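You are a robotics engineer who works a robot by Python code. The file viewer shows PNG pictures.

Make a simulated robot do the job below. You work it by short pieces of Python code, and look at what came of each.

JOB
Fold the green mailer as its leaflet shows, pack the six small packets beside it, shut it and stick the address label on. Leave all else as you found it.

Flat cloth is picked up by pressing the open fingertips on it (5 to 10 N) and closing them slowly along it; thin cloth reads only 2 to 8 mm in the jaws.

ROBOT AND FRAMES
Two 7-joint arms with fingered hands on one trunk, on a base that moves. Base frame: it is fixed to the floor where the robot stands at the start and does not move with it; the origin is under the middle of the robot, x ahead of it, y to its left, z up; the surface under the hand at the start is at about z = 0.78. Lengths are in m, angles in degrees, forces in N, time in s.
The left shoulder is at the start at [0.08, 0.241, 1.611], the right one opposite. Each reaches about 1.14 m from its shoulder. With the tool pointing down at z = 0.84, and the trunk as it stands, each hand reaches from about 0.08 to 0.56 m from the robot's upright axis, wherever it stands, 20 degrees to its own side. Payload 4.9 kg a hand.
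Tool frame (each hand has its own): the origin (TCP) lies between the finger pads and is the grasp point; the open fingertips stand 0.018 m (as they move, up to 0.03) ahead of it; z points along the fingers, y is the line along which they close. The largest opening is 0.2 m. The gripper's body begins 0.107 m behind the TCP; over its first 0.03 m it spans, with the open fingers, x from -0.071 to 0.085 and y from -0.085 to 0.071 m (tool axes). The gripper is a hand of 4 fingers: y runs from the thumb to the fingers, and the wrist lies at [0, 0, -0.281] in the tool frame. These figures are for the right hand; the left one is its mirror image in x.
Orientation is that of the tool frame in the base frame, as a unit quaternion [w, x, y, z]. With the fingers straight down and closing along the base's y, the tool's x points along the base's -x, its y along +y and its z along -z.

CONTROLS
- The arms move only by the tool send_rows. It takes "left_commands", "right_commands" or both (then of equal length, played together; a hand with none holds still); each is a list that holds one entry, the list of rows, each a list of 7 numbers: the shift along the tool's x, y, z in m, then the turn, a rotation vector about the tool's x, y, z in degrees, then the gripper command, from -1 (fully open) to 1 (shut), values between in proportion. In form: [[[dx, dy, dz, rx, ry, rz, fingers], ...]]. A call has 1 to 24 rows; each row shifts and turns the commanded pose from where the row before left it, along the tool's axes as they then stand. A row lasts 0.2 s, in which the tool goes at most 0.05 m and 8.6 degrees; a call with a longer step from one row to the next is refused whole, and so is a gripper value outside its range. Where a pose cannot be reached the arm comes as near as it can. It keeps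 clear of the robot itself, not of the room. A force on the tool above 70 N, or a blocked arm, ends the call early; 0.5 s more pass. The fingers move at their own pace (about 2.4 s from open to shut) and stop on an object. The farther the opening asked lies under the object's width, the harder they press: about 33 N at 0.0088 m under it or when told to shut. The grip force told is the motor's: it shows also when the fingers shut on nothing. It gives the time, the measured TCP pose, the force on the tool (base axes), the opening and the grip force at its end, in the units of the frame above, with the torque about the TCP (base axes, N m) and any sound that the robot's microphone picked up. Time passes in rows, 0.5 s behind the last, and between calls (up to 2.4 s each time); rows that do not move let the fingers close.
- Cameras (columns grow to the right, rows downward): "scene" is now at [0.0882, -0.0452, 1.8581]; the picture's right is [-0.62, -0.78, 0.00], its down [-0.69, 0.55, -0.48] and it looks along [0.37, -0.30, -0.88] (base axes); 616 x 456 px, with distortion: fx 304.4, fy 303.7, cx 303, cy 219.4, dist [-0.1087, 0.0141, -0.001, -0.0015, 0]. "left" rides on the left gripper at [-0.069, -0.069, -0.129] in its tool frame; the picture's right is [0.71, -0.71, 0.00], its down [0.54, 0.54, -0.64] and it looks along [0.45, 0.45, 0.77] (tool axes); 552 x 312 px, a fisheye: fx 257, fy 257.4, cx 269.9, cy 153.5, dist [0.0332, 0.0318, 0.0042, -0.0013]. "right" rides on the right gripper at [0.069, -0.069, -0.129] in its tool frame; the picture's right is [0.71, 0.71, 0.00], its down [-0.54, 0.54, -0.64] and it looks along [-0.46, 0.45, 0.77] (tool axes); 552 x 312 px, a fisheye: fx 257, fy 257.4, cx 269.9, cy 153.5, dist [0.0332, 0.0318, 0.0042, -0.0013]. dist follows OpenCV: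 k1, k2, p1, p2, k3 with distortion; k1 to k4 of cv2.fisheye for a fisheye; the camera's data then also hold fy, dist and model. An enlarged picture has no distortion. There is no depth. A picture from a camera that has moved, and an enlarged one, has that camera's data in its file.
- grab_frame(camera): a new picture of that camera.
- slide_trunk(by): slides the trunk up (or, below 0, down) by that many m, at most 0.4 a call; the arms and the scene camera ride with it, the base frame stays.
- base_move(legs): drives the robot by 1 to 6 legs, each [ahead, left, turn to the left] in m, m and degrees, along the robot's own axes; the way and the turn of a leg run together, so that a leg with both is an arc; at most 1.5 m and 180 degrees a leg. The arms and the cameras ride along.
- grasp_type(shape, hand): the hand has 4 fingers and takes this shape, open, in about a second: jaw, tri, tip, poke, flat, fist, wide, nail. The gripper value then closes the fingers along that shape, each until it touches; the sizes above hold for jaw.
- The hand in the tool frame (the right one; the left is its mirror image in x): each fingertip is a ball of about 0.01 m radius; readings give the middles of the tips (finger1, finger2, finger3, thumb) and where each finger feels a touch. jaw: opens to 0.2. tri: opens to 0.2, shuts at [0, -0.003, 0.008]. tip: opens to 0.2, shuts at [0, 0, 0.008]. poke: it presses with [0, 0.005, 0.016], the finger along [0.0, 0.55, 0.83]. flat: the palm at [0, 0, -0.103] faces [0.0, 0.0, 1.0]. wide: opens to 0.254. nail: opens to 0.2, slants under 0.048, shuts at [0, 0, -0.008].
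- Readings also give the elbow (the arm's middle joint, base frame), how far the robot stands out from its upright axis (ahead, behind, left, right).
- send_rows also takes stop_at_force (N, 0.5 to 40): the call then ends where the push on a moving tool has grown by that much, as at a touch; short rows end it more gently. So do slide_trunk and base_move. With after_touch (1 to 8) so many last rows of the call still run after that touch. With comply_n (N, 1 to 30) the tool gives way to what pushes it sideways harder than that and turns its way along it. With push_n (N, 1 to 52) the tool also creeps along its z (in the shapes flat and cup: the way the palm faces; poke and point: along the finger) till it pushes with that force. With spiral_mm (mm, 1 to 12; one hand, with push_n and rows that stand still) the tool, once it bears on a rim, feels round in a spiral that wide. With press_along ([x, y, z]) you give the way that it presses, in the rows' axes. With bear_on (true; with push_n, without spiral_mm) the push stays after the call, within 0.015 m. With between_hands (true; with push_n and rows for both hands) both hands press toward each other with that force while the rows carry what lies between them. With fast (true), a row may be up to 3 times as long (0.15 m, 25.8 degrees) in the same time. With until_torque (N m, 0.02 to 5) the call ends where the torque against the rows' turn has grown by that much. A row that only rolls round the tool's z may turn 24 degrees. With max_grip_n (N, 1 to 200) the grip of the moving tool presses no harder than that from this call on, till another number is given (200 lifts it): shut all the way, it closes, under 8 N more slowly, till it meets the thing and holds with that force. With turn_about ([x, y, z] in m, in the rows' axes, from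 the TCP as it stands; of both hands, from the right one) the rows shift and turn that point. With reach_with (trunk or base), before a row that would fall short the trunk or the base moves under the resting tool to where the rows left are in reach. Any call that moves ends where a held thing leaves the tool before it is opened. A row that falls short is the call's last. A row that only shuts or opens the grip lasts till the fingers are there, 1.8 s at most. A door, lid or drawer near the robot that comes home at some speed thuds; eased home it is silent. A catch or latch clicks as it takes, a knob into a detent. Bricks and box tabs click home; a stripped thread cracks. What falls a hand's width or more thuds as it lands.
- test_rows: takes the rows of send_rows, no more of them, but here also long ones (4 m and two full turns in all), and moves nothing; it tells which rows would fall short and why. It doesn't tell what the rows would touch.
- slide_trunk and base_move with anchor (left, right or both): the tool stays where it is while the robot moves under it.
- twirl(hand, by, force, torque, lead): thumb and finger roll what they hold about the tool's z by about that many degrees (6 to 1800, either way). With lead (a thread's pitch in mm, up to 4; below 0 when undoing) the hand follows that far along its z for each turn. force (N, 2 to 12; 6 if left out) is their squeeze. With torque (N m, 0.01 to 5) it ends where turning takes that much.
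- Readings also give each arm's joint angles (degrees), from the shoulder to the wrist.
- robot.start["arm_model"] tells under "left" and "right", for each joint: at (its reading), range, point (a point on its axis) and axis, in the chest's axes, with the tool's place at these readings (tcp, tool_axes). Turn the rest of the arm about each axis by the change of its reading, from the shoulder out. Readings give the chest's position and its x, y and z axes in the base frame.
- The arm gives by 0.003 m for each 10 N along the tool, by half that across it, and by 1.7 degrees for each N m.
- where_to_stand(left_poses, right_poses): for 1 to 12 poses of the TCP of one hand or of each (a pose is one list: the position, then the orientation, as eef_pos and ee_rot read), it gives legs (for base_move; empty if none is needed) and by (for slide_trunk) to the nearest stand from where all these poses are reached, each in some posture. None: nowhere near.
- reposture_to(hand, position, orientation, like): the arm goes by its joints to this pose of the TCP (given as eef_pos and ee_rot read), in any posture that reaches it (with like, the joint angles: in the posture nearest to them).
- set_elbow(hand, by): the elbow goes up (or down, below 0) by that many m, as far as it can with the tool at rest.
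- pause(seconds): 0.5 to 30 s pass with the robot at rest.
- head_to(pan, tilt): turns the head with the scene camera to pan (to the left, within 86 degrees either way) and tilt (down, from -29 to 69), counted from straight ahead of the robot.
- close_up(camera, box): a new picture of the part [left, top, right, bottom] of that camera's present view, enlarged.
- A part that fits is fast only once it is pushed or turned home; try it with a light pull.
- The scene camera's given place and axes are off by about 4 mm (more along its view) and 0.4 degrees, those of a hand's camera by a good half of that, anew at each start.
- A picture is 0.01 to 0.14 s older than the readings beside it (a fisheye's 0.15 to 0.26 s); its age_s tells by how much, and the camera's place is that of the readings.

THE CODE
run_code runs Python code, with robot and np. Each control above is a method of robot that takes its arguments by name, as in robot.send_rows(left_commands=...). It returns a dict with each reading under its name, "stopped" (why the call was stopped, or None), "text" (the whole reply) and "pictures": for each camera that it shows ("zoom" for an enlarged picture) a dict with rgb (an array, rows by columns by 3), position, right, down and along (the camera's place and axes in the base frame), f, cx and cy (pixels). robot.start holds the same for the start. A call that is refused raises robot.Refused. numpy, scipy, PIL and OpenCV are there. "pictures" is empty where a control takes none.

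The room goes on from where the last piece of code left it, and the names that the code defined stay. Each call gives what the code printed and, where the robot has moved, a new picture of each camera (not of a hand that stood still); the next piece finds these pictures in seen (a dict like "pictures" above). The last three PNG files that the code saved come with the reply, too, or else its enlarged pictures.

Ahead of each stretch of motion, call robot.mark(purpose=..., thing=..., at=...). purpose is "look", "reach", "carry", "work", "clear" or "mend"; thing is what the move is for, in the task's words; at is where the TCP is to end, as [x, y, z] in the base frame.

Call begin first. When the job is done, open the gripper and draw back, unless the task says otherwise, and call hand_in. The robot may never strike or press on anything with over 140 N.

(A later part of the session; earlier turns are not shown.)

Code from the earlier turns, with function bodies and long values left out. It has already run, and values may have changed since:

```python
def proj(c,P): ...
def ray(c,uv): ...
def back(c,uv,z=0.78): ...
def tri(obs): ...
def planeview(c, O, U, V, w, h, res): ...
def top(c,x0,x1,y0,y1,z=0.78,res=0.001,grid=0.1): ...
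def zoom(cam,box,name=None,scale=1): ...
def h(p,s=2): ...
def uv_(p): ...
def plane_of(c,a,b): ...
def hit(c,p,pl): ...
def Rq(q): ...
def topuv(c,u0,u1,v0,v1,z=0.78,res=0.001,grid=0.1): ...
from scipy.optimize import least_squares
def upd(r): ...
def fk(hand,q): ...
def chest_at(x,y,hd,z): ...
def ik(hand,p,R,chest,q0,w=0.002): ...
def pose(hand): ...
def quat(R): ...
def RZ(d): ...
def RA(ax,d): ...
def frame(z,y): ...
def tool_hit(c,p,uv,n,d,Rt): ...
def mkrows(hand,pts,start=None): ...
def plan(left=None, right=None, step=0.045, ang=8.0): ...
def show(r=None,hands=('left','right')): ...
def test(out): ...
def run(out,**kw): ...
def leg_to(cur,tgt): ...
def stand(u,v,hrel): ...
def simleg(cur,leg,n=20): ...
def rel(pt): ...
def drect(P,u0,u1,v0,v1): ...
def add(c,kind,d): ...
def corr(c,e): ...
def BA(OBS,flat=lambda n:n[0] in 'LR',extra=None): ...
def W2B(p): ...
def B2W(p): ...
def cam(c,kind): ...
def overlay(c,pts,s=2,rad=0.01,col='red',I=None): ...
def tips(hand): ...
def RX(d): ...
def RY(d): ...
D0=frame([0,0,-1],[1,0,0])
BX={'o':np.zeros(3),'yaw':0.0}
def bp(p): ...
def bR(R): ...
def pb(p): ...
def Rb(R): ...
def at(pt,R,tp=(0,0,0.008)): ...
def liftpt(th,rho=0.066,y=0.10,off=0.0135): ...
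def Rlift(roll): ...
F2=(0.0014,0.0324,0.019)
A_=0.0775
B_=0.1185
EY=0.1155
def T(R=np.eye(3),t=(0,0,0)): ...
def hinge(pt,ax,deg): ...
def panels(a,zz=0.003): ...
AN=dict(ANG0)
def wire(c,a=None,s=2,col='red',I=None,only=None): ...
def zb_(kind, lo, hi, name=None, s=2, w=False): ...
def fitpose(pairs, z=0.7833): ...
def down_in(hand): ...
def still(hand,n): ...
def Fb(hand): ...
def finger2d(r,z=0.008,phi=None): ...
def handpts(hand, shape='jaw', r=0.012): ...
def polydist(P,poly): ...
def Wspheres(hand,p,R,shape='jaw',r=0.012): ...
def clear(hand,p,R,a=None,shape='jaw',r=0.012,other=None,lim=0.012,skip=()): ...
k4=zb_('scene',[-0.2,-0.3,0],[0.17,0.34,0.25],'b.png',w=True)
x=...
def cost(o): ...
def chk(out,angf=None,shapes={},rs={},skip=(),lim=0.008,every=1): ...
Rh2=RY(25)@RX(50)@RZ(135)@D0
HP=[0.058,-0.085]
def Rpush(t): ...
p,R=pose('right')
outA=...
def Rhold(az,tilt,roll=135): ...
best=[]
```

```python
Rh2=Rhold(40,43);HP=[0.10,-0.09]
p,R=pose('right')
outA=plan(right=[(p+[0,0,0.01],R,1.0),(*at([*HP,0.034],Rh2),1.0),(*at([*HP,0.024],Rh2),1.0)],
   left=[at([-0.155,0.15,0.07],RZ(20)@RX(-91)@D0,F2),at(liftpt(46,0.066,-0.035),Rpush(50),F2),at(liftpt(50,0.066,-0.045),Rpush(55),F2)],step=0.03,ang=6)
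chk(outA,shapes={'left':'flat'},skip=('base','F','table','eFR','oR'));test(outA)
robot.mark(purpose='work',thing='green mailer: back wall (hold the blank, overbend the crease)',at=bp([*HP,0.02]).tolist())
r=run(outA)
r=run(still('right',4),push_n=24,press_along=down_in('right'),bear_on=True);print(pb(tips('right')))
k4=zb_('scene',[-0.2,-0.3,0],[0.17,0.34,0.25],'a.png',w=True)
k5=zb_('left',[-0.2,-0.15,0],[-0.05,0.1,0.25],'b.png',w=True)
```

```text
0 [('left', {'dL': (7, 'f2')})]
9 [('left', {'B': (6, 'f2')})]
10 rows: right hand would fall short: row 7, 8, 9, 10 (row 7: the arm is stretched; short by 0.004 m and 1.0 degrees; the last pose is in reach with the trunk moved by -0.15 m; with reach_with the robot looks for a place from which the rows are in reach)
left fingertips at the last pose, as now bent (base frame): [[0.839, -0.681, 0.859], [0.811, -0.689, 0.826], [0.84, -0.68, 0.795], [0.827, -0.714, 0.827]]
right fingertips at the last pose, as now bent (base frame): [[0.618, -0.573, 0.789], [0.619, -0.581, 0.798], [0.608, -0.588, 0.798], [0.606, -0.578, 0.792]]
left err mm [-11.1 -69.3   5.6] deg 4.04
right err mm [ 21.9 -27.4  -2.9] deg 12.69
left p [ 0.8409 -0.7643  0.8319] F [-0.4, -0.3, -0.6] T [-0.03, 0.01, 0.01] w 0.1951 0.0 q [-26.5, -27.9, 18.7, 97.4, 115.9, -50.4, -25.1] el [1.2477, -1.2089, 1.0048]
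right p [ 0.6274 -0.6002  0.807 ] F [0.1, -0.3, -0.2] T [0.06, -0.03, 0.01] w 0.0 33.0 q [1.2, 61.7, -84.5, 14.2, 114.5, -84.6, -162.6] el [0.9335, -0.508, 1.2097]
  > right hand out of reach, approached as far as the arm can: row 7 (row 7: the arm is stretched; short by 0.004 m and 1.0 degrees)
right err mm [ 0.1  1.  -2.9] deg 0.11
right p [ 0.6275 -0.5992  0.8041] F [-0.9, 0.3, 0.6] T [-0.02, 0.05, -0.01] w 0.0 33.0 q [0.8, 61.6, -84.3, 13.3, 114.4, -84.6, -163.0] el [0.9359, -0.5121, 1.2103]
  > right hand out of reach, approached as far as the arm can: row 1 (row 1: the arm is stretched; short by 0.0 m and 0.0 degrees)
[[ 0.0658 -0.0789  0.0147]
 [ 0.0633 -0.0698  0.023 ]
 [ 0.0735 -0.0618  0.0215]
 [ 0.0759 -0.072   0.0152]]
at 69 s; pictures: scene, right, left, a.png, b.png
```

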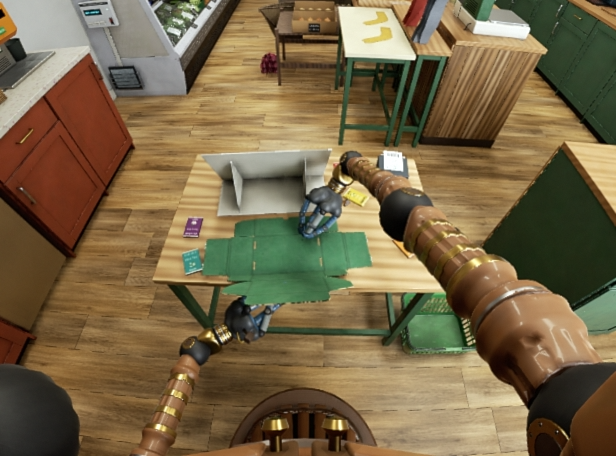

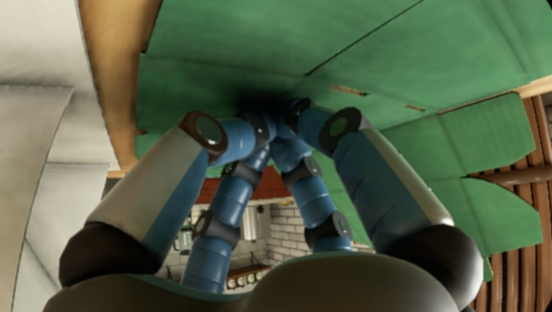

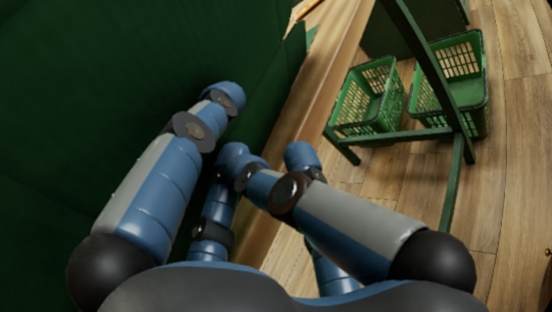

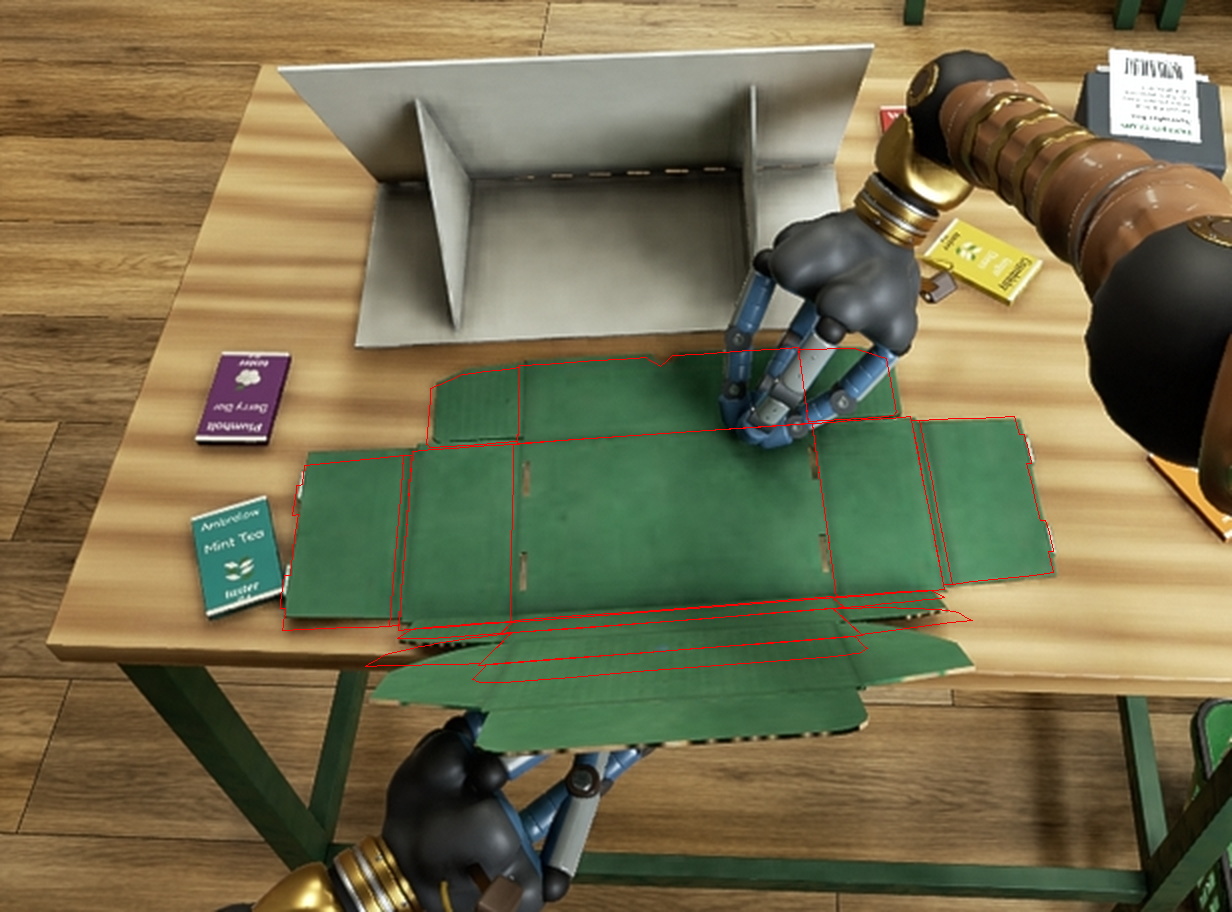

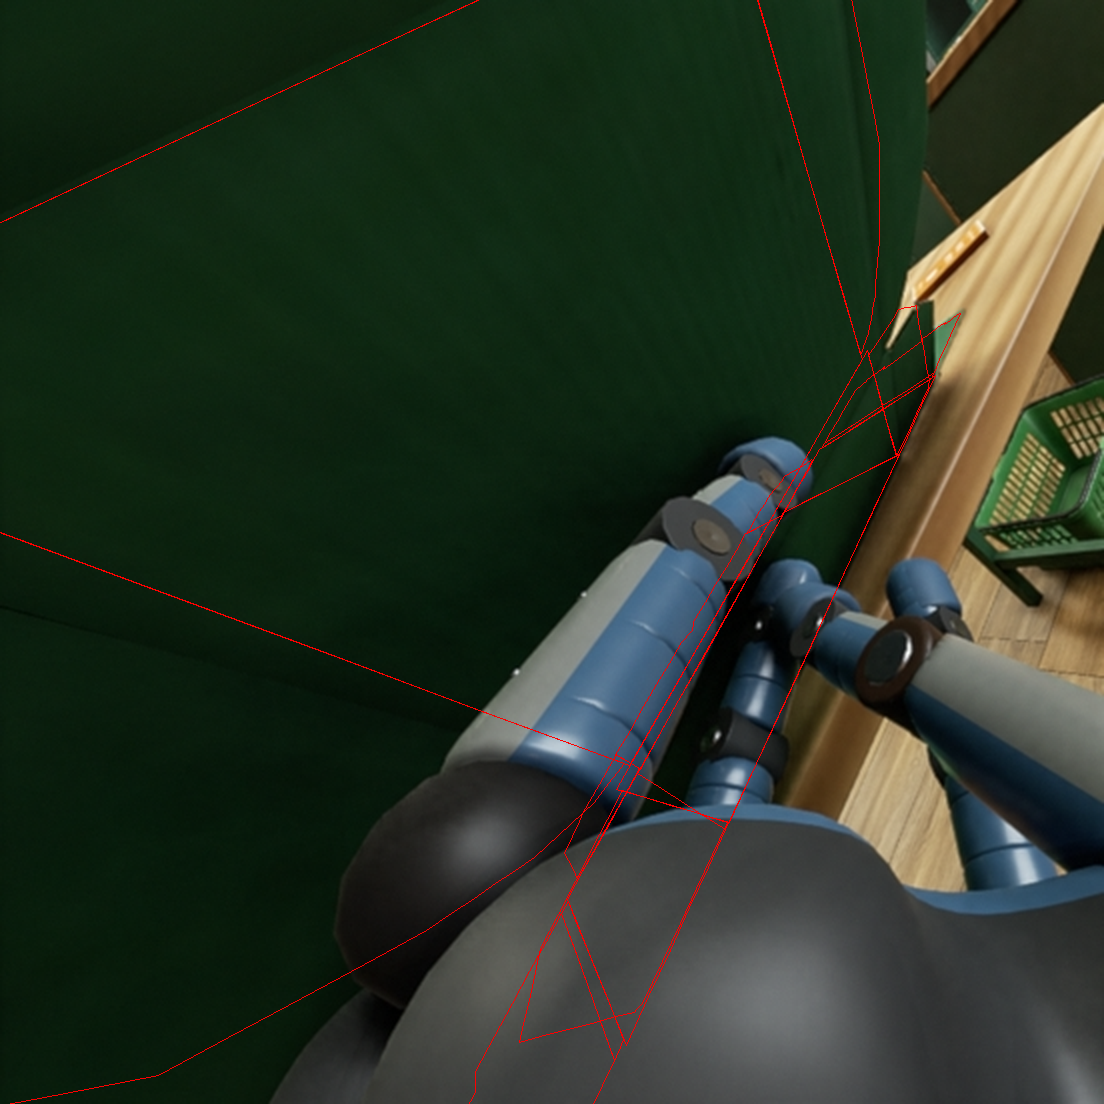

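```python
def xforms(a):
    hz=0.0015;X={'base':np.eye(4)}
    X['F']=hinge([A_,0,hz],[0,-1,0],a['F']);X['B']=hinge([-A_,0,hz],[0,1,0],a['B'])
    X['lid']=X['B']@hinge([-0.156,0,hz],[0,1,0],a['lid']);X['tuck']=X['lid']@hinge([-0.3055,0,hz],[0,1,0],a['tuck'])
    for s,n in((1,'L'),(-1,'R')):
        for w in'FB': X['e'+w+n]=X[w]@hinge([0,s*EY,hz],[s,0,0],a['e'+w+n])
        X['o'+n]=hinge([0,s*B_,hz],[s,0,0],a['o'+n]);X['s'+n]=X['o'+n]@hinge([0,s*0.198,hz],[s,0,0],a['s'+n]);X['i'+n]=X['s'+n]@hinge([0,s*0.2045,hz],[s,0,0],a['i'+n])
        X['d'+n]=X['lid']@hinge([0,s*0.1077,hz],[s,0,0],a['d'+n])
    return X
def ppt(name,x,y,z=0.003,a=None): return (xforms(a or AN)[name]@np.array([x,y,z,1]))[:3]
def fit(obs,free,pose_=True,apply=True):
    # obs: (camera, pixel, panel, (x,y[,z]))
    def f(v):
        a=dict(AN);a.update(zip(free,v[3:]));X=xforms(a);o=np.array([v[0],v[1],0]) if pose_ else BX['o'];R=RZ(v[2] if pose_ else BX['yaw']);res=[]
        for c,px,n,q in obs:
            q=(*q,0.003) if len(q)==2 else q
            P=W2B(o+R@(X[n]@np.array([*q,1]))[:3]);d=ray(c,px)[0];w=P-c['position'];res+=list((w-d*(w@d))*1000)
        return np.r_[res,(v[3:]-[AN[k] for k in free])*0.003]
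    s=least_squares(f,np.r_[BX['o'][:2],BX['yaw'],[AN[k] for k in free]],x_scale=np.r_[0.001,0.001,0.3,[1]*len(free)])
    e=np.linalg.norm(f(s.x)[:3*len(obs)].reshape(-1,3),axis=1)
    print('pose',s.x[:3],dict(zip(free,np.round(s.x[3:],1).tolist())),'res mm',np.round(e,1))
    if apply:
        if pose_: BX['o']=np.array([s.x[0],s.x[1],0]);BX['yaw']=s.x[2]
        AN.update(zip(free,s.x[3:].tolist()))
k6=zb_('scene',[-0.25,0.0,0],[0.17,0.32,0.05],'a.png')
k7=zb_('scene',[-0.25,-0.3,0],[0.17,0.02,0.05],'b.png')
k8=zb_('right',[-0.3,-0.19,0.0],[-0.05,0.0,0.1],'c.png')
```

```text
at 69 s; pictures: a.png, b.png, c.png
```

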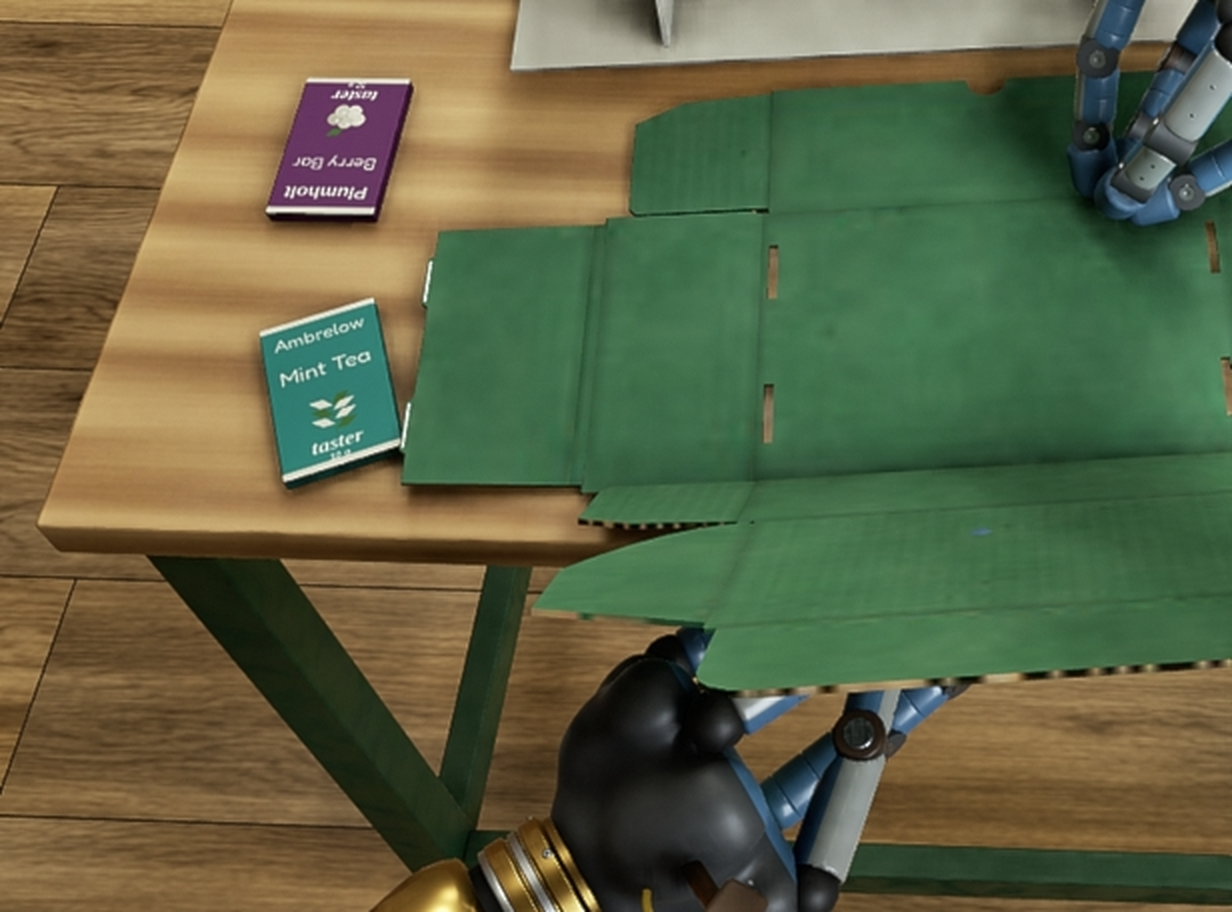

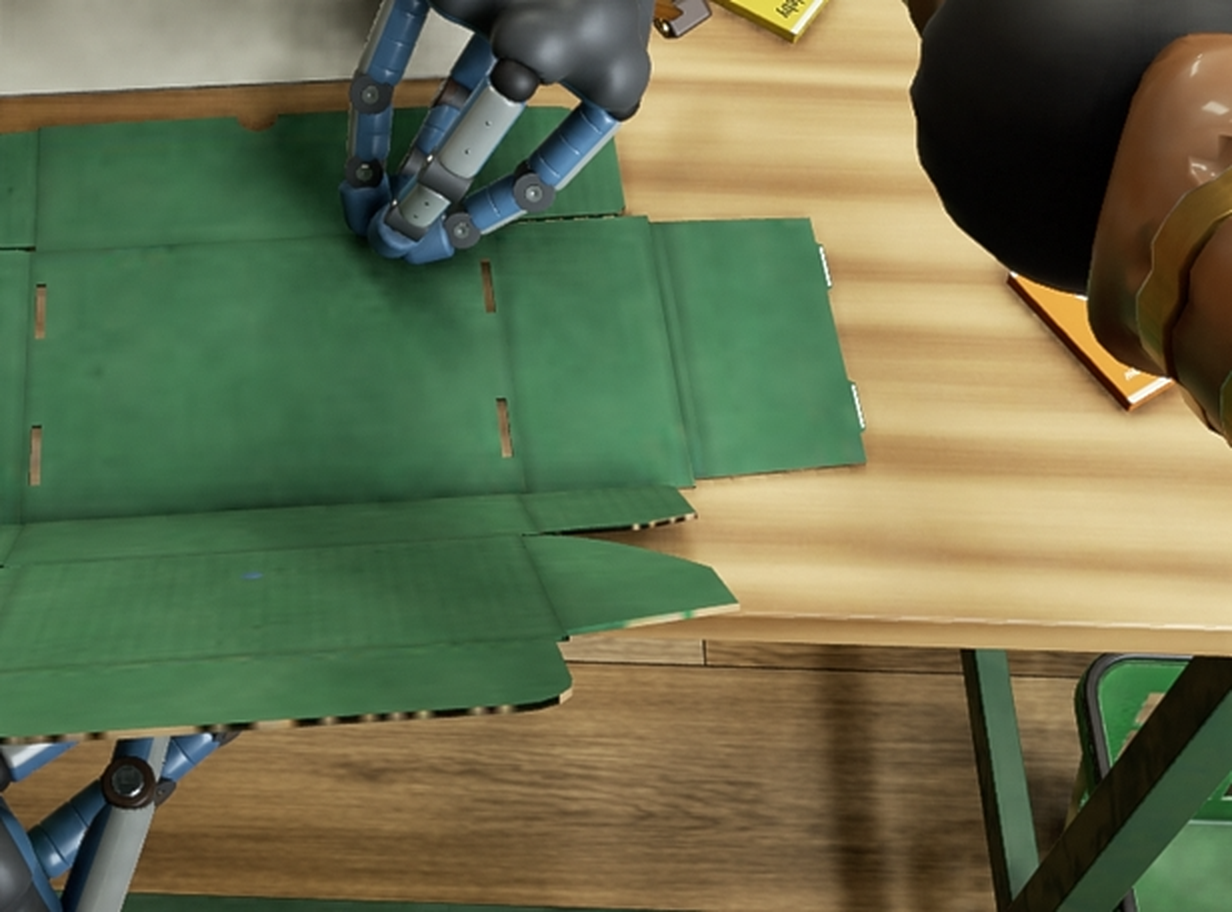

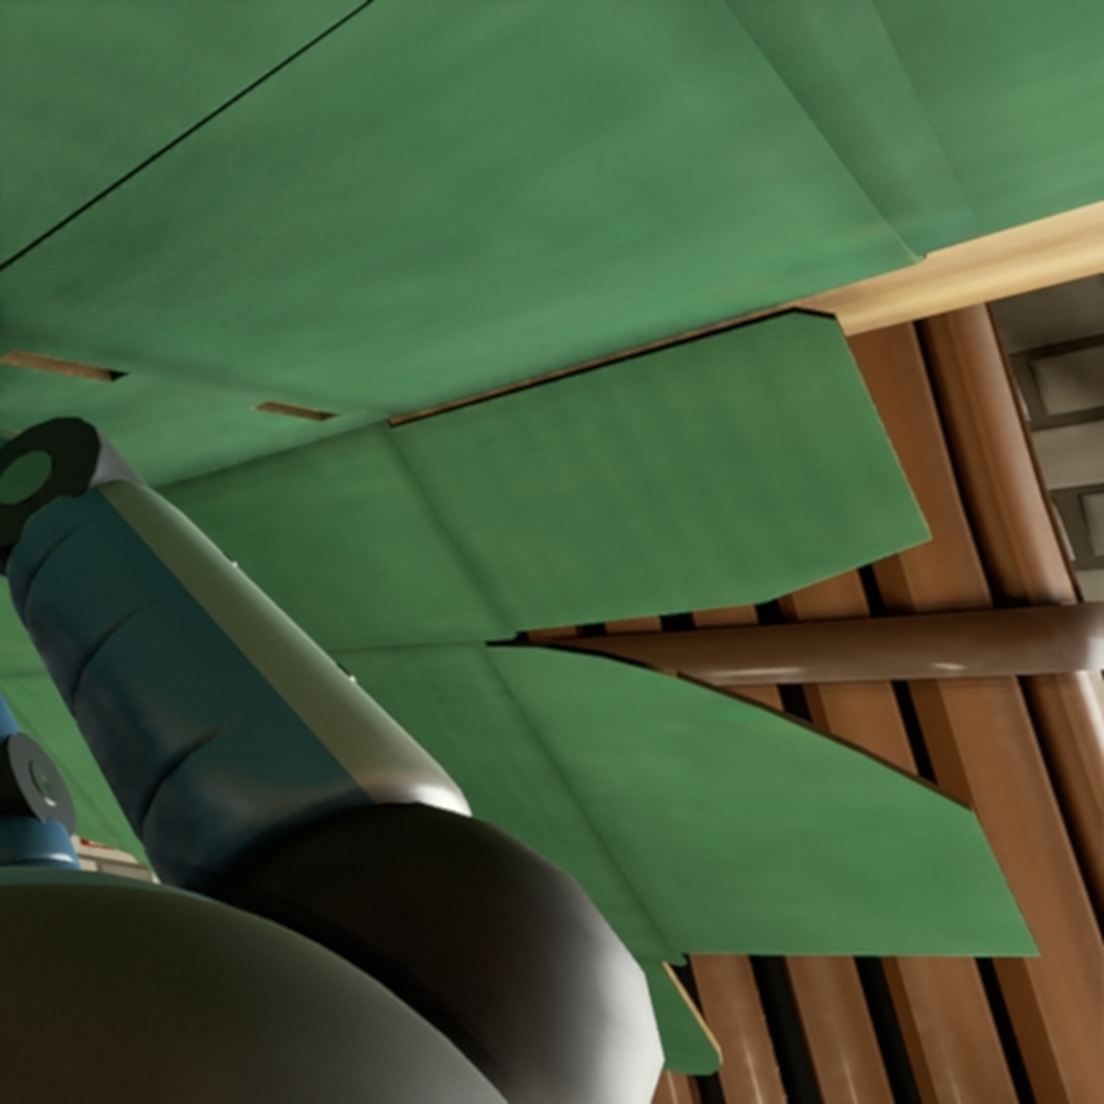

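```python
AN['B']=45
fit([(k6,h((767,211)),'base',(0.0783,0.116)),(k6,h((771,92)),'F',(0.155,0.1155)),(k6,h((636,124)),'eFL',(0.1375,0.187)),(k6,h((439,231)),'iL',(0.0706,0.281)),(k6,h((403,484)),'iL',(-0.0706,0.281)),(k6,h((607,218)),'oL',(0.0775,0.198)),
 (k7,h((808,218)),'iR',(0.0706,-0.281)),(k7,h((865,462)),'iR',(-0.0706,-0.281)),(k7,h((647,216)),'oR',(0.0775,-0.198)),(k7,h((695,516)),'eBR',(-0.1375,-0.187)),(k7,h((738,602)),'dR',(-0.2733,-0.177)),(k6,h((533,608)),'dL',(-0.2733,0.177)),(k6,h((579,519)),'eBL',(-0.1375,0.187)),
 (k8,h((930,538)),'eBR',(-0.1375,-0.187)),(k8,h((1036,954)),'dR',(-0.2733,-0.177)),(k8,h((390,424)),'base',(-0.0783,-0.116)),(k8,h((925,257)),'oR',(-0.0775,-0.198))],['B','lid','oL'])
r=upd(robot.pause(seconds=3));show(r);print(Fb('left'),Fb('right'),pb(tips('left')));print(clear('left',*pose('left'),shape='flat',lim=0.015))
```

```text
pose [-0.0044  0.047   3.101 ] {'B': 49.5, 'lid': -0.3, 'oL': 1.9} res mm [1.2 0.8 0.4 1.  0.6 1.3 0.9 0.4 0.4 0.6 0.3 2.4 1.1 0.6 2.4 0.5 1.6]
left p [ 0.8397 -0.7632  0.831 ] F [0.7, 0.1, 0.2] T [0.01, 0.01, 0.01] w 0.1951 0.0 q [-26.6, -27.7, 18.8, 97.3, 115.8, -50.5, -25.1] el [1.2468, -1.2057, 1.0064]
right p [ 0.6278 -0.5987  0.8039] F [-0.4, 1.5, 3.4] T [0.0, 0.01, -0.01] w 0.0 33.1 q [-2.4, 61.9, -82.7, 7.3, 114.5, -85.9, -165.8] el [0.9287, -0.532, 1.2101]
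[-0.6362 -0.3086  0.2   ] [ 0.8382 -1.3067  3.4   ] [[-0.1647  0.0066  0.083 ]
 [-0.1382  0.0228  0.0498]
 [-0.1661  0.0056  0.0189]
 [-0.1598  0.0433  0.0506]]
{'B': (3, 'f2'), 'lid': (3, 'f1')}
at 72 s; pictures: scene
```

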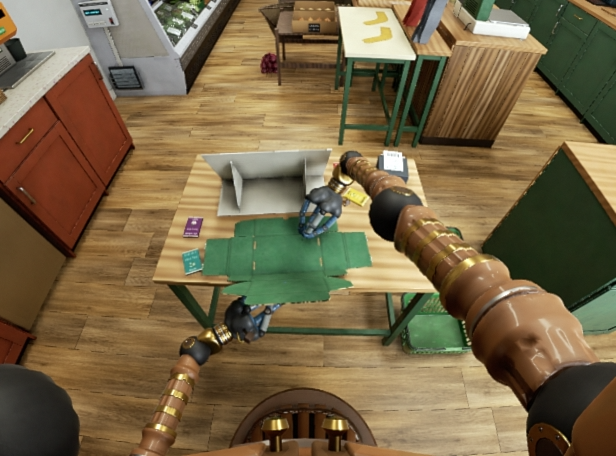

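```python
robot.mark(purpose='reach',thing='green mailer (closer stand)',at=bp([*HP,0.02]).tolist())
p,R=pose('right')
r=run(plan(right=[(p+[0,0,0.008],R,1.0)]))
r=upd(robot.base_move(legs=[[0.12,0,0]],anchor='both'));show(r);print(B2W([*r['robot x, y, heading'][:2],0]),pb(tips('right')),pb(tips('left')))
outA=plan(right=[(*at([*HP,0.030],Rh2),1.0),(*at([*HP,0.024],Rh2),1.0)],
   left=[at(liftpt(46,0.066,-0.035),Rpush(50),F2),at(liftpt(48,0.066,-0.045),Rpush(55),F2)],step=0.03,ang=6)
chk(outA,shapes={'left':'flat'},skip=('base','F','table','eFR','oR'));t=test(outA)
```

```text
right err mm [-0.5 -0.2  0.1] deg 0.27
right p [ 0.6273 -0.5989  0.812 ] F [0.6, -0.1, 0.4] T [-0.02, 0.01, -0.03] w 0.0 32.9 q [4.8, 61.5, -84.2, 20.9, 112.0, -83.7, -158.9] el [0.9432, -0.4862, 1.2076]
left p [ 0.8374 -0.7627  0.8318] F [-0.1, 0.5, -0.2] T [0.01, -0.01, -0.03] w 0.1951 0.0 q [-19.9, -40.6, 10.8, 103.3, 121.1, -51.9, -34.7] el [1.2147, -1.2012, 1.0509]
right p [ 0.6294 -0.5968  0.813 ] F [0.7, -0.4, 0.2] T [0.01, -0.03, 0.03] w 0.0 33.0 q [31.8, 55.9, -96.2, 69.0, 101.9, -74.0, -135.2] el [0.9513, -0.3056, 1.1659]
[-0.534  -0.0025 -0.78  ] [[ 0.0629 -0.078   0.0235]
 [ 0.0603 -0.069   0.0318]
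 [ 0.0704 -0.0608  0.0304]
 [ 0.0729 -0.071   0.0241]] [[-0.1624  0.0068  0.0838]
 [-0.1358  0.0229  0.0506]
 [-0.1638  0.0058  0.0197]
 [-0.1574  0.0434  0.0514]]
0 [('left', {'B': (2, 'f2'), 'lid': (1, 'f1')})]
1 [('left', {'B': (2, 'f2'), 'lid': (1, 'f1')})]
2 [('left', {'B': (0, 'f2'), 'lid': (-1, 'f1')})]
3 rows: every row is in reach
left fingertips at the last pose, as now bent (base frame): [[0.842, -0.678, 0.856], [0.812, -0.686, 0.823], [0.843, -0.678, 0.792], [0.829, -0.713, 0.824]]
right fingertips at the last pose, as now bent (base frame): [[0.613, -0.566, 0.799], [0.615, -0.575, 0.808], [0.604, -0.582, 0.808], [0.602, -0.572, 0.801]]
at 76 s; pictures: scene, right, left
```

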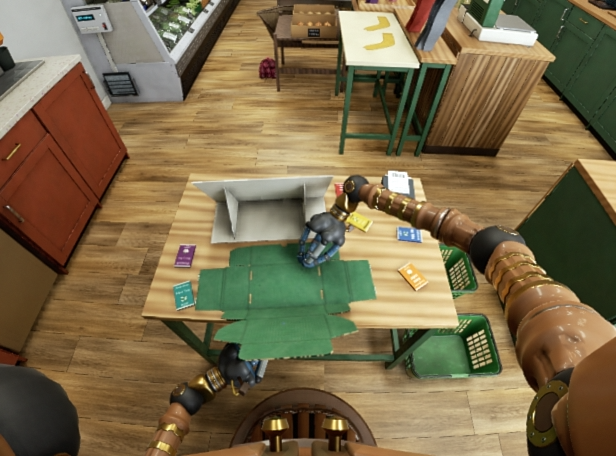

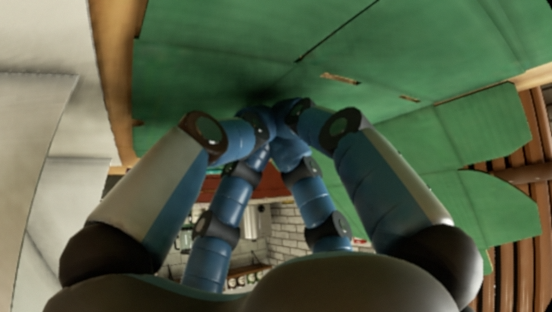

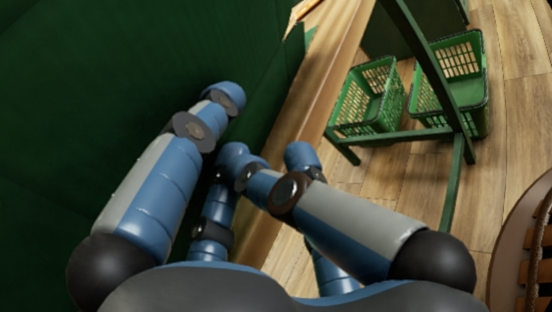

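```python
def go(out,**kw):
    t=test_(out)
    if 'every row is in reach' not in t['text']: print('NOT RUN:',t['text'][:600]);raise SystemExit
    return run(out,**kw)
def test_(out):
    n=len(next(iter(out.values())));idx=range(n) if n<=24 else np.unique(np.round(np.linspace(0,n-1,24)).astype(int))
    return robot.test_rows(**{k+'_commands':[mkrows(k,[v[i] for i in idx])] for k,v in out.items()})
class Halt(Exception): pass
def go(out,**kw):
    t=test_(out)
    if 'every row is in reach' not in t['text']: raise Halt(t['text'][:600])
    r=run(out,**kw)
    if 'out of reach' in r['text']: raise Halt('fell short')
    return r
def hold(hand,N,n=4):
    r=run(still(hand,n),push_n=N,press_along=down_in(hand),bear_on=True);print('hold tips',pb(tips(hand)).round(4).tolist());return r
robot.mark(purpose='work',thing='green mailer: back wall (hold the blank, overbend the crease)',at=bp([*HP,0.02]).tolist())
r=go(outA);hold('right',24)
wp=[(*at(liftpt(t,0.063,-0.045),Rpush(t),F2),-1,0.012) for t in range(60,126,10)]+[(*at(liftpt(125,0.063,-0.045),Rpush(125),F2),-1,0.012)]
out=plan(left=wp);out['left']+=[out['left'][-1]]*2
r=go(out);print(Fb('left'),Fb('right'),pb(tips('left')))
AN['B']=123
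k3=zb_('scene',[-0.2,-0.3,0],[0.17,0.34,0.25],'a.png',w=True)
```

```text
left err mm [ 0.9 -2.7  0.6] deg 0.26
right err mm [-1.5 -0.1 -1.4] deg 0.34
left p [ 0.8518 -0.6979  0.825 ] F [-0.2, 0.3, 0.5] T [-0.01, -0.01, -0.01] w 0.1951 0.0 q [-15.3, -38.5, 0.7, 102.8, 120.7, -43.6, -39.1] el [1.2245, -1.1749, 1.0445]
right p [ 0.6038 -0.5682  0.8085] F [0.7, 0.2, -0.6] T [-0.07, 0.01, 0.01] w 0.0 32.9 q [24.0, 56.8, -91.2, 53.7, 105.6, -81.8, -155.0] el [0.9145, -0.3358, 1.1722]
right err mm [-0.8  0.6 -5.8] deg 0.11
right p [ 0.603  -0.5676  0.8027] F [4.2, 1.8, 23.3] T [0.11, -0.29, -0.02] w 0.0 33.0 q [22.5, 56.4, -90.3, 50.7, 105.7, -82.2, -156.6] el [0.9092, -0.3526, 1.1704]
hold tips [[0.0965, -0.0986, 0.0146], [0.0939, -0.0899, 0.0222], [0.102, -0.0809, 0.021], [0.1065, -0.0899, 0.0141]]
left err mm [ 0.1  2.  -0.2] deg 0.22
left p [ 0.7683 -0.6667  0.8648] F [1.9, -0.9, 0.5] T [0.01, -0.03, 0.01] w 0.1951 0.0 q [-43.8, -33.3, 19.5, 117.9, 70.6, -32.8, 53.8] el [1.104, -1.2285, 1.025]
  > left_touch: [-, [-0.0027, 0.0363, 0.0193], -, -]
[-2.0839  0.2781  0.5   ] [-2.3772 -3.0707 23.9   ] [[-0.0513 -0.0621  0.1022]
 [-0.0509 -0.0468  0.062 ]
 [-0.0889 -0.0637  0.0506]
 [-0.0674 -0.0272  0.0747]]
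at 81 s; pictures: scene, right, left, a.png
```

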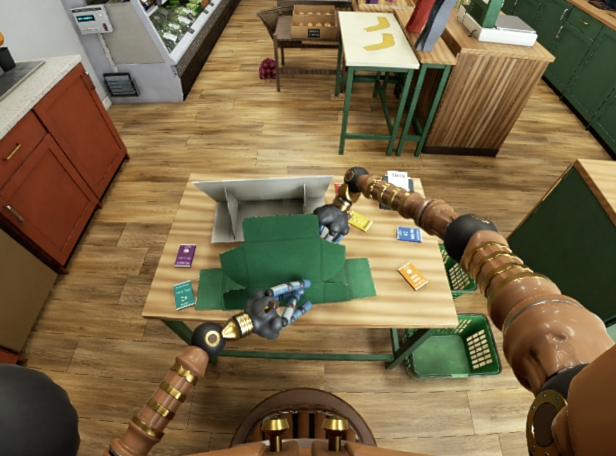

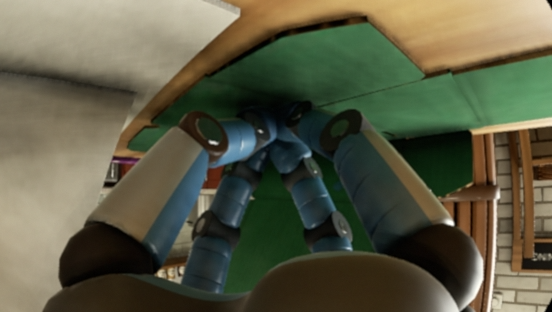

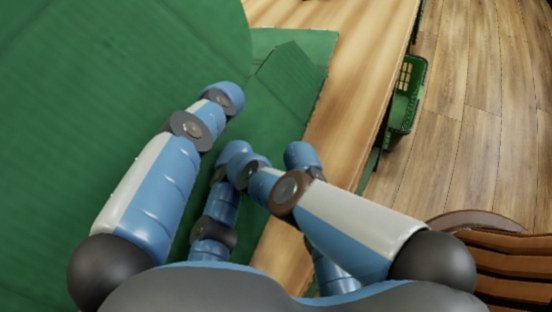

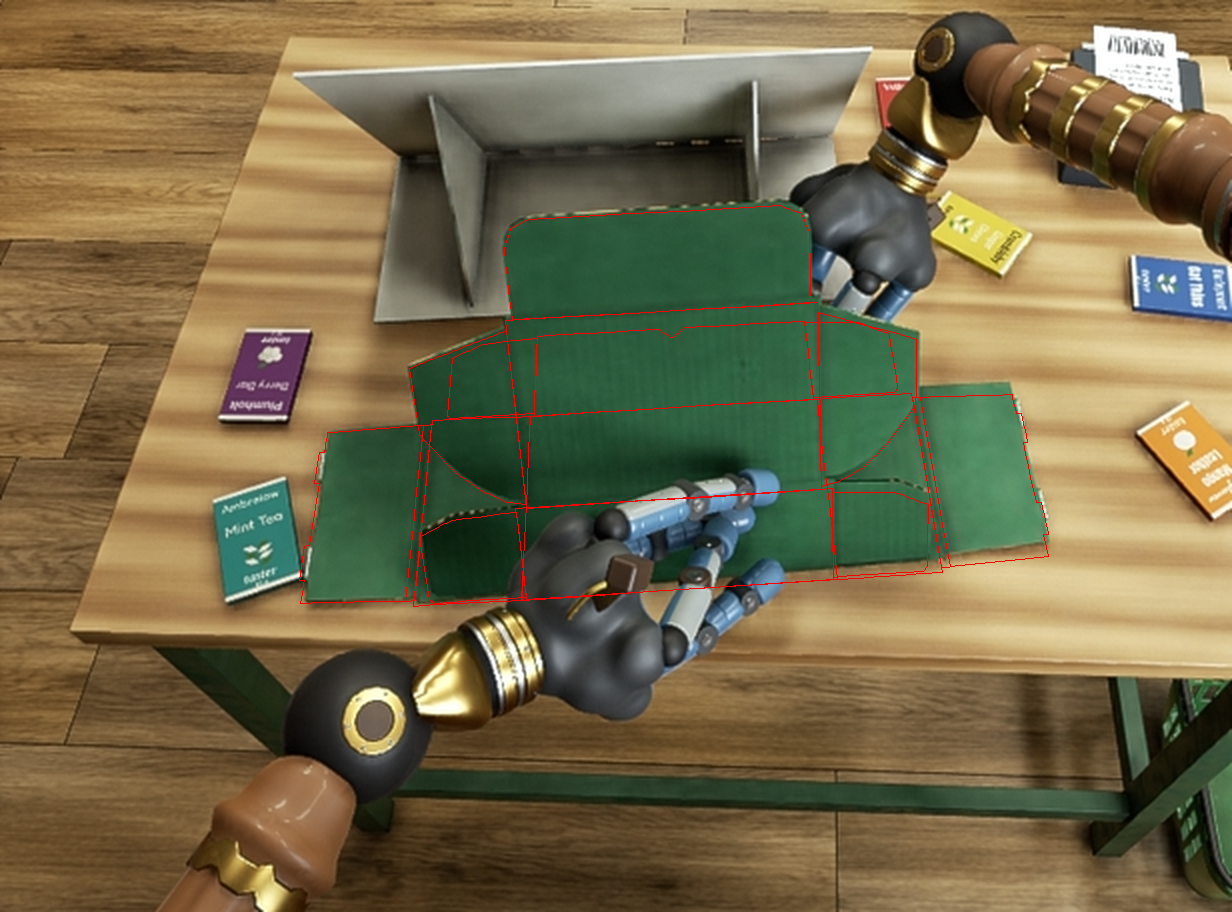

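```python
fit([(k3,h((329,432)),'iL',(0.0706,0.281)),(k3,h((307,599)),'iL',(-0.0706,0.281)),(k3,h((1011,382)),'iR',(0.0706,-0.281)),(k3,h((1047,541)),'iR',(-0.0706,-0.281)),
 (k3,h((408,365)),'dL',(-0.2733,0.177)),(k3,h((919,330)),'dR',(-0.2733,-0.177)),(k3,h((506,320)),'lid',(-0.3055,0.1077)),(k3,h((821,301)),'lid',(-0.3055,-0.1077)),(k3,h((830,481)),'B',(-0.156,-0.1155))],['B','lid'])
for t in(140,146,150): print(t,clear('right',*pose('right'),dict(AN,B=t),lim=0.02,skip=('base','F','table','eFR','oR')),clear('left',*at(liftpt(t+2,0.063,-0.045),Rpush(t),F2),dict(AN,B=t),'flat'))
wp=[(*at(liftpt(t,0.063,-0.045),Rpush(t),F2),-1,0.008) for t in (135,142,149)]
out=plan(left=wp);out['left']+=[out['left'][-1]]*2
r=go(out);print(Fb('left'),Fb('right'),pb(tips('left')))
AN['B']=146
k3=zb_('scene',[-0.2,-0.3,0],[0.17,0.34,0.25],'a.png',w=True)
wp=[(*at(liftpt(t,0.064,-0.045),Rpush(t),F2),-1,0.02) for t in (130,110,90,70)]
out=plan(left=wp);out['left']+=[out['left'][-1]]*3
r=go(out);print(Fb('left'),Fb('right'),pb(tips('left')))
AN['B']=85
k4=zb_('scene',[-0.2,-0.3,0],[0.17,0.34,0.25],'b.png',w=True)
```

```text
pose [0.0027 0.0459 4.0183] {'B': 121.4, 'lid': -1.5} res mm [1.8 1.4 1.2 1.5 2.6 1.5 0.7 2.6 3.1]
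140 {'dR': (5, 'f2'), 'leaflet': (10, 'th')} {'B': (-1, 'f2'), 'lid': (4, 'f2')}
146 {'lid': (9, 'f2'), 'tuck': (5, 'body'), 'dR': (-11, 'f2'), 'leaflet': (10, 'th')} {'B': (-1, 'f2'), 'lid': (5, 'f2')}
150 {'lid': (0, 'f2'), 'tuck': (-7, 'body'), 'dR': (-11, 'f2'), 'leaflet': (10, 'th')} {'B': (-1, 'f2'), 'lid': (5, 'f2')}
left err mm [ 2.  -1.3  3.3] deg 0.49
left p [ 0.7313 -0.6552  0.8631] F [6.2, -4.4, 7.7] T [-0.11, -0.05, 0.06] w 0.1951 0.1 q [-41.8, -22.7, 27.0, 117.1, 59.4, -57.6, 84.2] el [1.0688, -1.1586, 0.9951]
  > left_touch: [-, [-0.0029, 0.0374, 0.0155], -, -]
[-7.2083  2.4166  7.7   ] [-1.7938 -3.0499 24.4   ] [[-0.0159 -0.0593  0.0869]
 [-0.0343 -0.0447  0.0516]
 [-0.0711 -0.0614  0.0547]
 [-0.0418 -0.0255  0.0689]]
left err mm [-3.1  1.4 -4.3] deg 0.4
left p [ 0.8228 -0.6817  0.8356] F [-0.1, 0.0, -0.8] T [-0.03, 0.02, 0.01] w 0.1951 0.0 q [-17.8, -35.7, 1.9, 103.4, 119.7, -40.3, -35.7] el [1.2008, -1.1751, 1.0332]
[ 0.0957  0.029  -0.8   ] [-1.7672 -2.1016 23.1   ] [[-0.1311 -0.0608  0.0873]
 [-0.1066 -0.0444  0.0561]
 [-0.1324 -0.0622  0.0234]
 [-0.1291 -0.026   0.0559]]
at 88 s; pictures: scene, left, a.png, b.png
```

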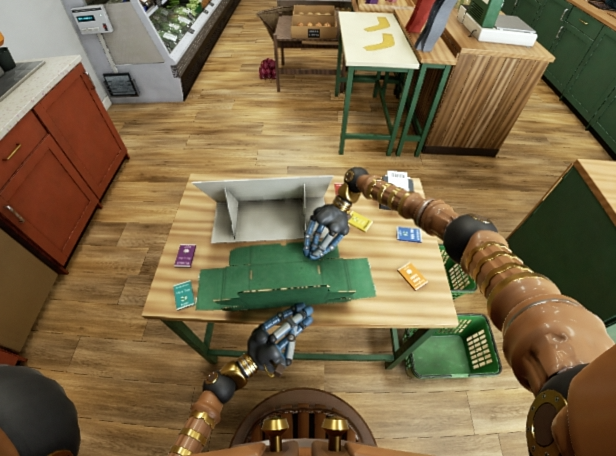

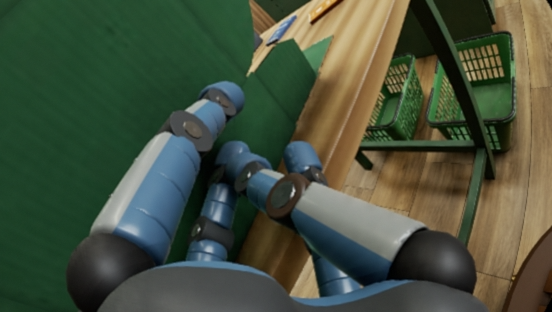

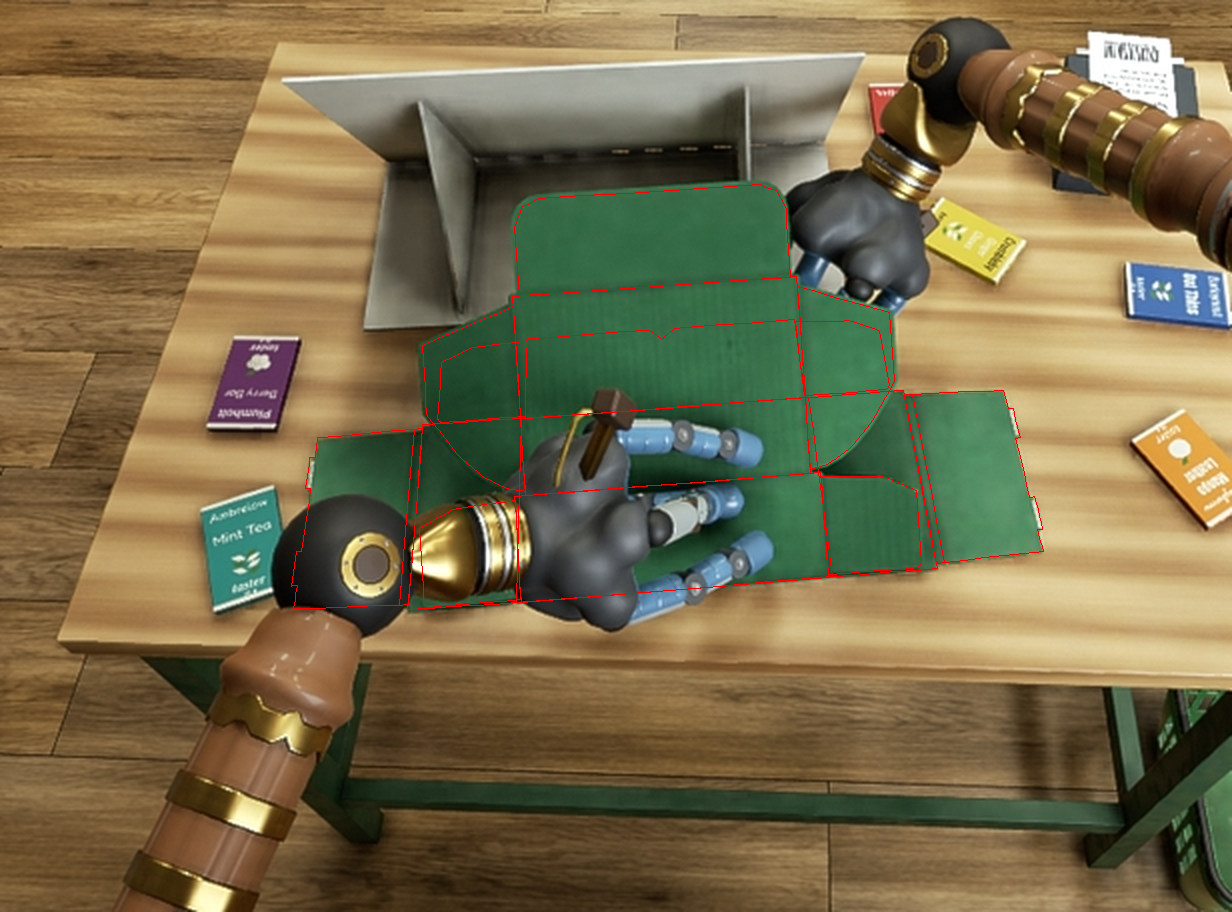

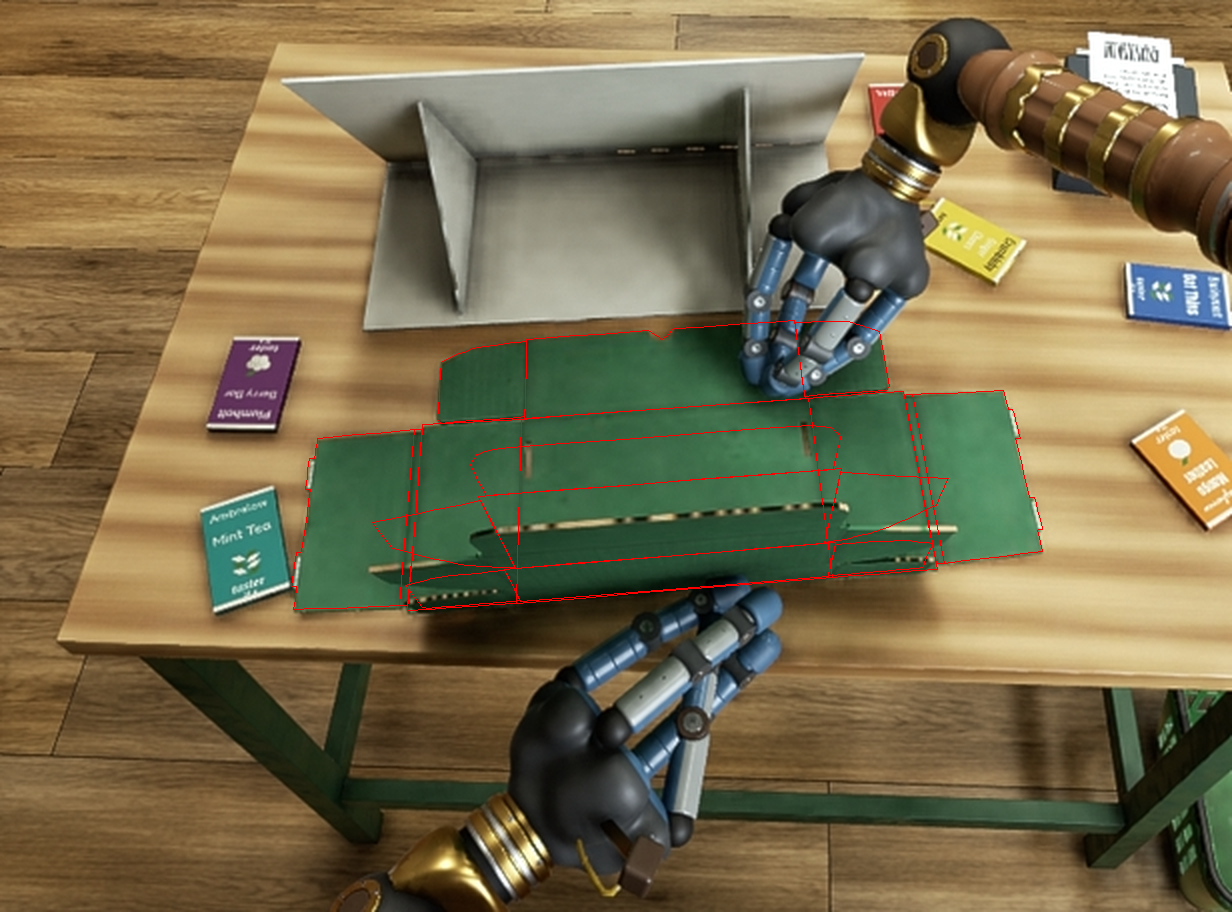

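```python
AN['B']=145
fit([(k3,h((422,343)),'dL',(-0.2733,0.177,0)),(k3,h((894,311)),'dR',(-0.2733,-0.177,0)),(k3,h((511,296)),'lid',(-0.3055,0.1077,0)),(k3,h((797,276)),'lid',(-0.3055,-0.1077,0)),(k3,h((821,472)),'B',(-0.156,-0.1155,0)),(k3,h((540,195)),'tuck',(-0.3778,0.084,0)),(k3,h((762,181)),'tuck',(-0.3778,-0.084,0))],['B','lid','dR','dL'],pose_=False,apply=False)
AN['B']=75;AN['lid']=0
k5=zb_('scene',[-0.13,-0.2,0],[0.0,0.2,0.1],'a.png')
fit([(k4,h((370,569)),'dL',(-0.2733,0.177,0.0015)),(k4,h((956,528)),'dR',(-0.2733,-0.177,0.0015)),(k4,h((495,530)),'tuck',(-0.3778,0.084,0.0015)),(k4,h((820,506)),'tuck',(-0.3778,-0.084,0.0015)),(k4,h((935,559)),'eBR',(-0.1375,-0.187,0.0015)),(k4,h((412,602)),'eBL',(-0.1375,0.187,0.0015))],['B','lid'],pose_=False)
print(clear('left',*pose('left'),shape='flat',lim=0.02))
r=upd(robot.pause(seconds=2));show(r);print(Fb('left'))
k6=zb_('left',[-0.1,-0.2,0],[-0.05,0.0,0.1],'b.png')
```

```text
pose [  0.0027   0.1663 -23.9861] {'B': 144.6, 'lid': -1.4, 'dR': -4.0, 'dL': 5.7} res mm [1.9 2.1 0.5 1.  1.4 3.2 2.3]
pose [ 0.0027 -0.2211 -5.7859] {'B': 75.8, 'lid': -0.1} res mm [2.2 1.1 1.8 1.3 0.4 4.7]
{'B': (3, 'f2'), 'lid': (12, 'f2'), 'table': (10, 'f3')}
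left p [ 0.8228 -0.6818  0.8356] F [0.7, -0.4, 0.5] T [0.01, 0.03, -0.02] w 0.1951 0.1 q [-17.8, -35.7, 1.9, 103.4, 119.7, -40.3, -35.7] el [1.2008, -1.1751, 1.0332]
right p [ 0.6025 -0.5676  0.8026] F [2.1, 1.5, 23.3] T [0.06, -0.23, 0.01] w 0.0 32.7 q [22.5, 56.3, -90.3, 50.8, 105.6, -82.1, -156.6] el [0.9099, -0.3493, 1.1718]
  > left_touch: [-, [-0.0025, 0.0368, 0.0124], -, -]
[-0.7858  0.1802  0.5   ]
at 90 s; pictures: scene, a.png, b.png
```

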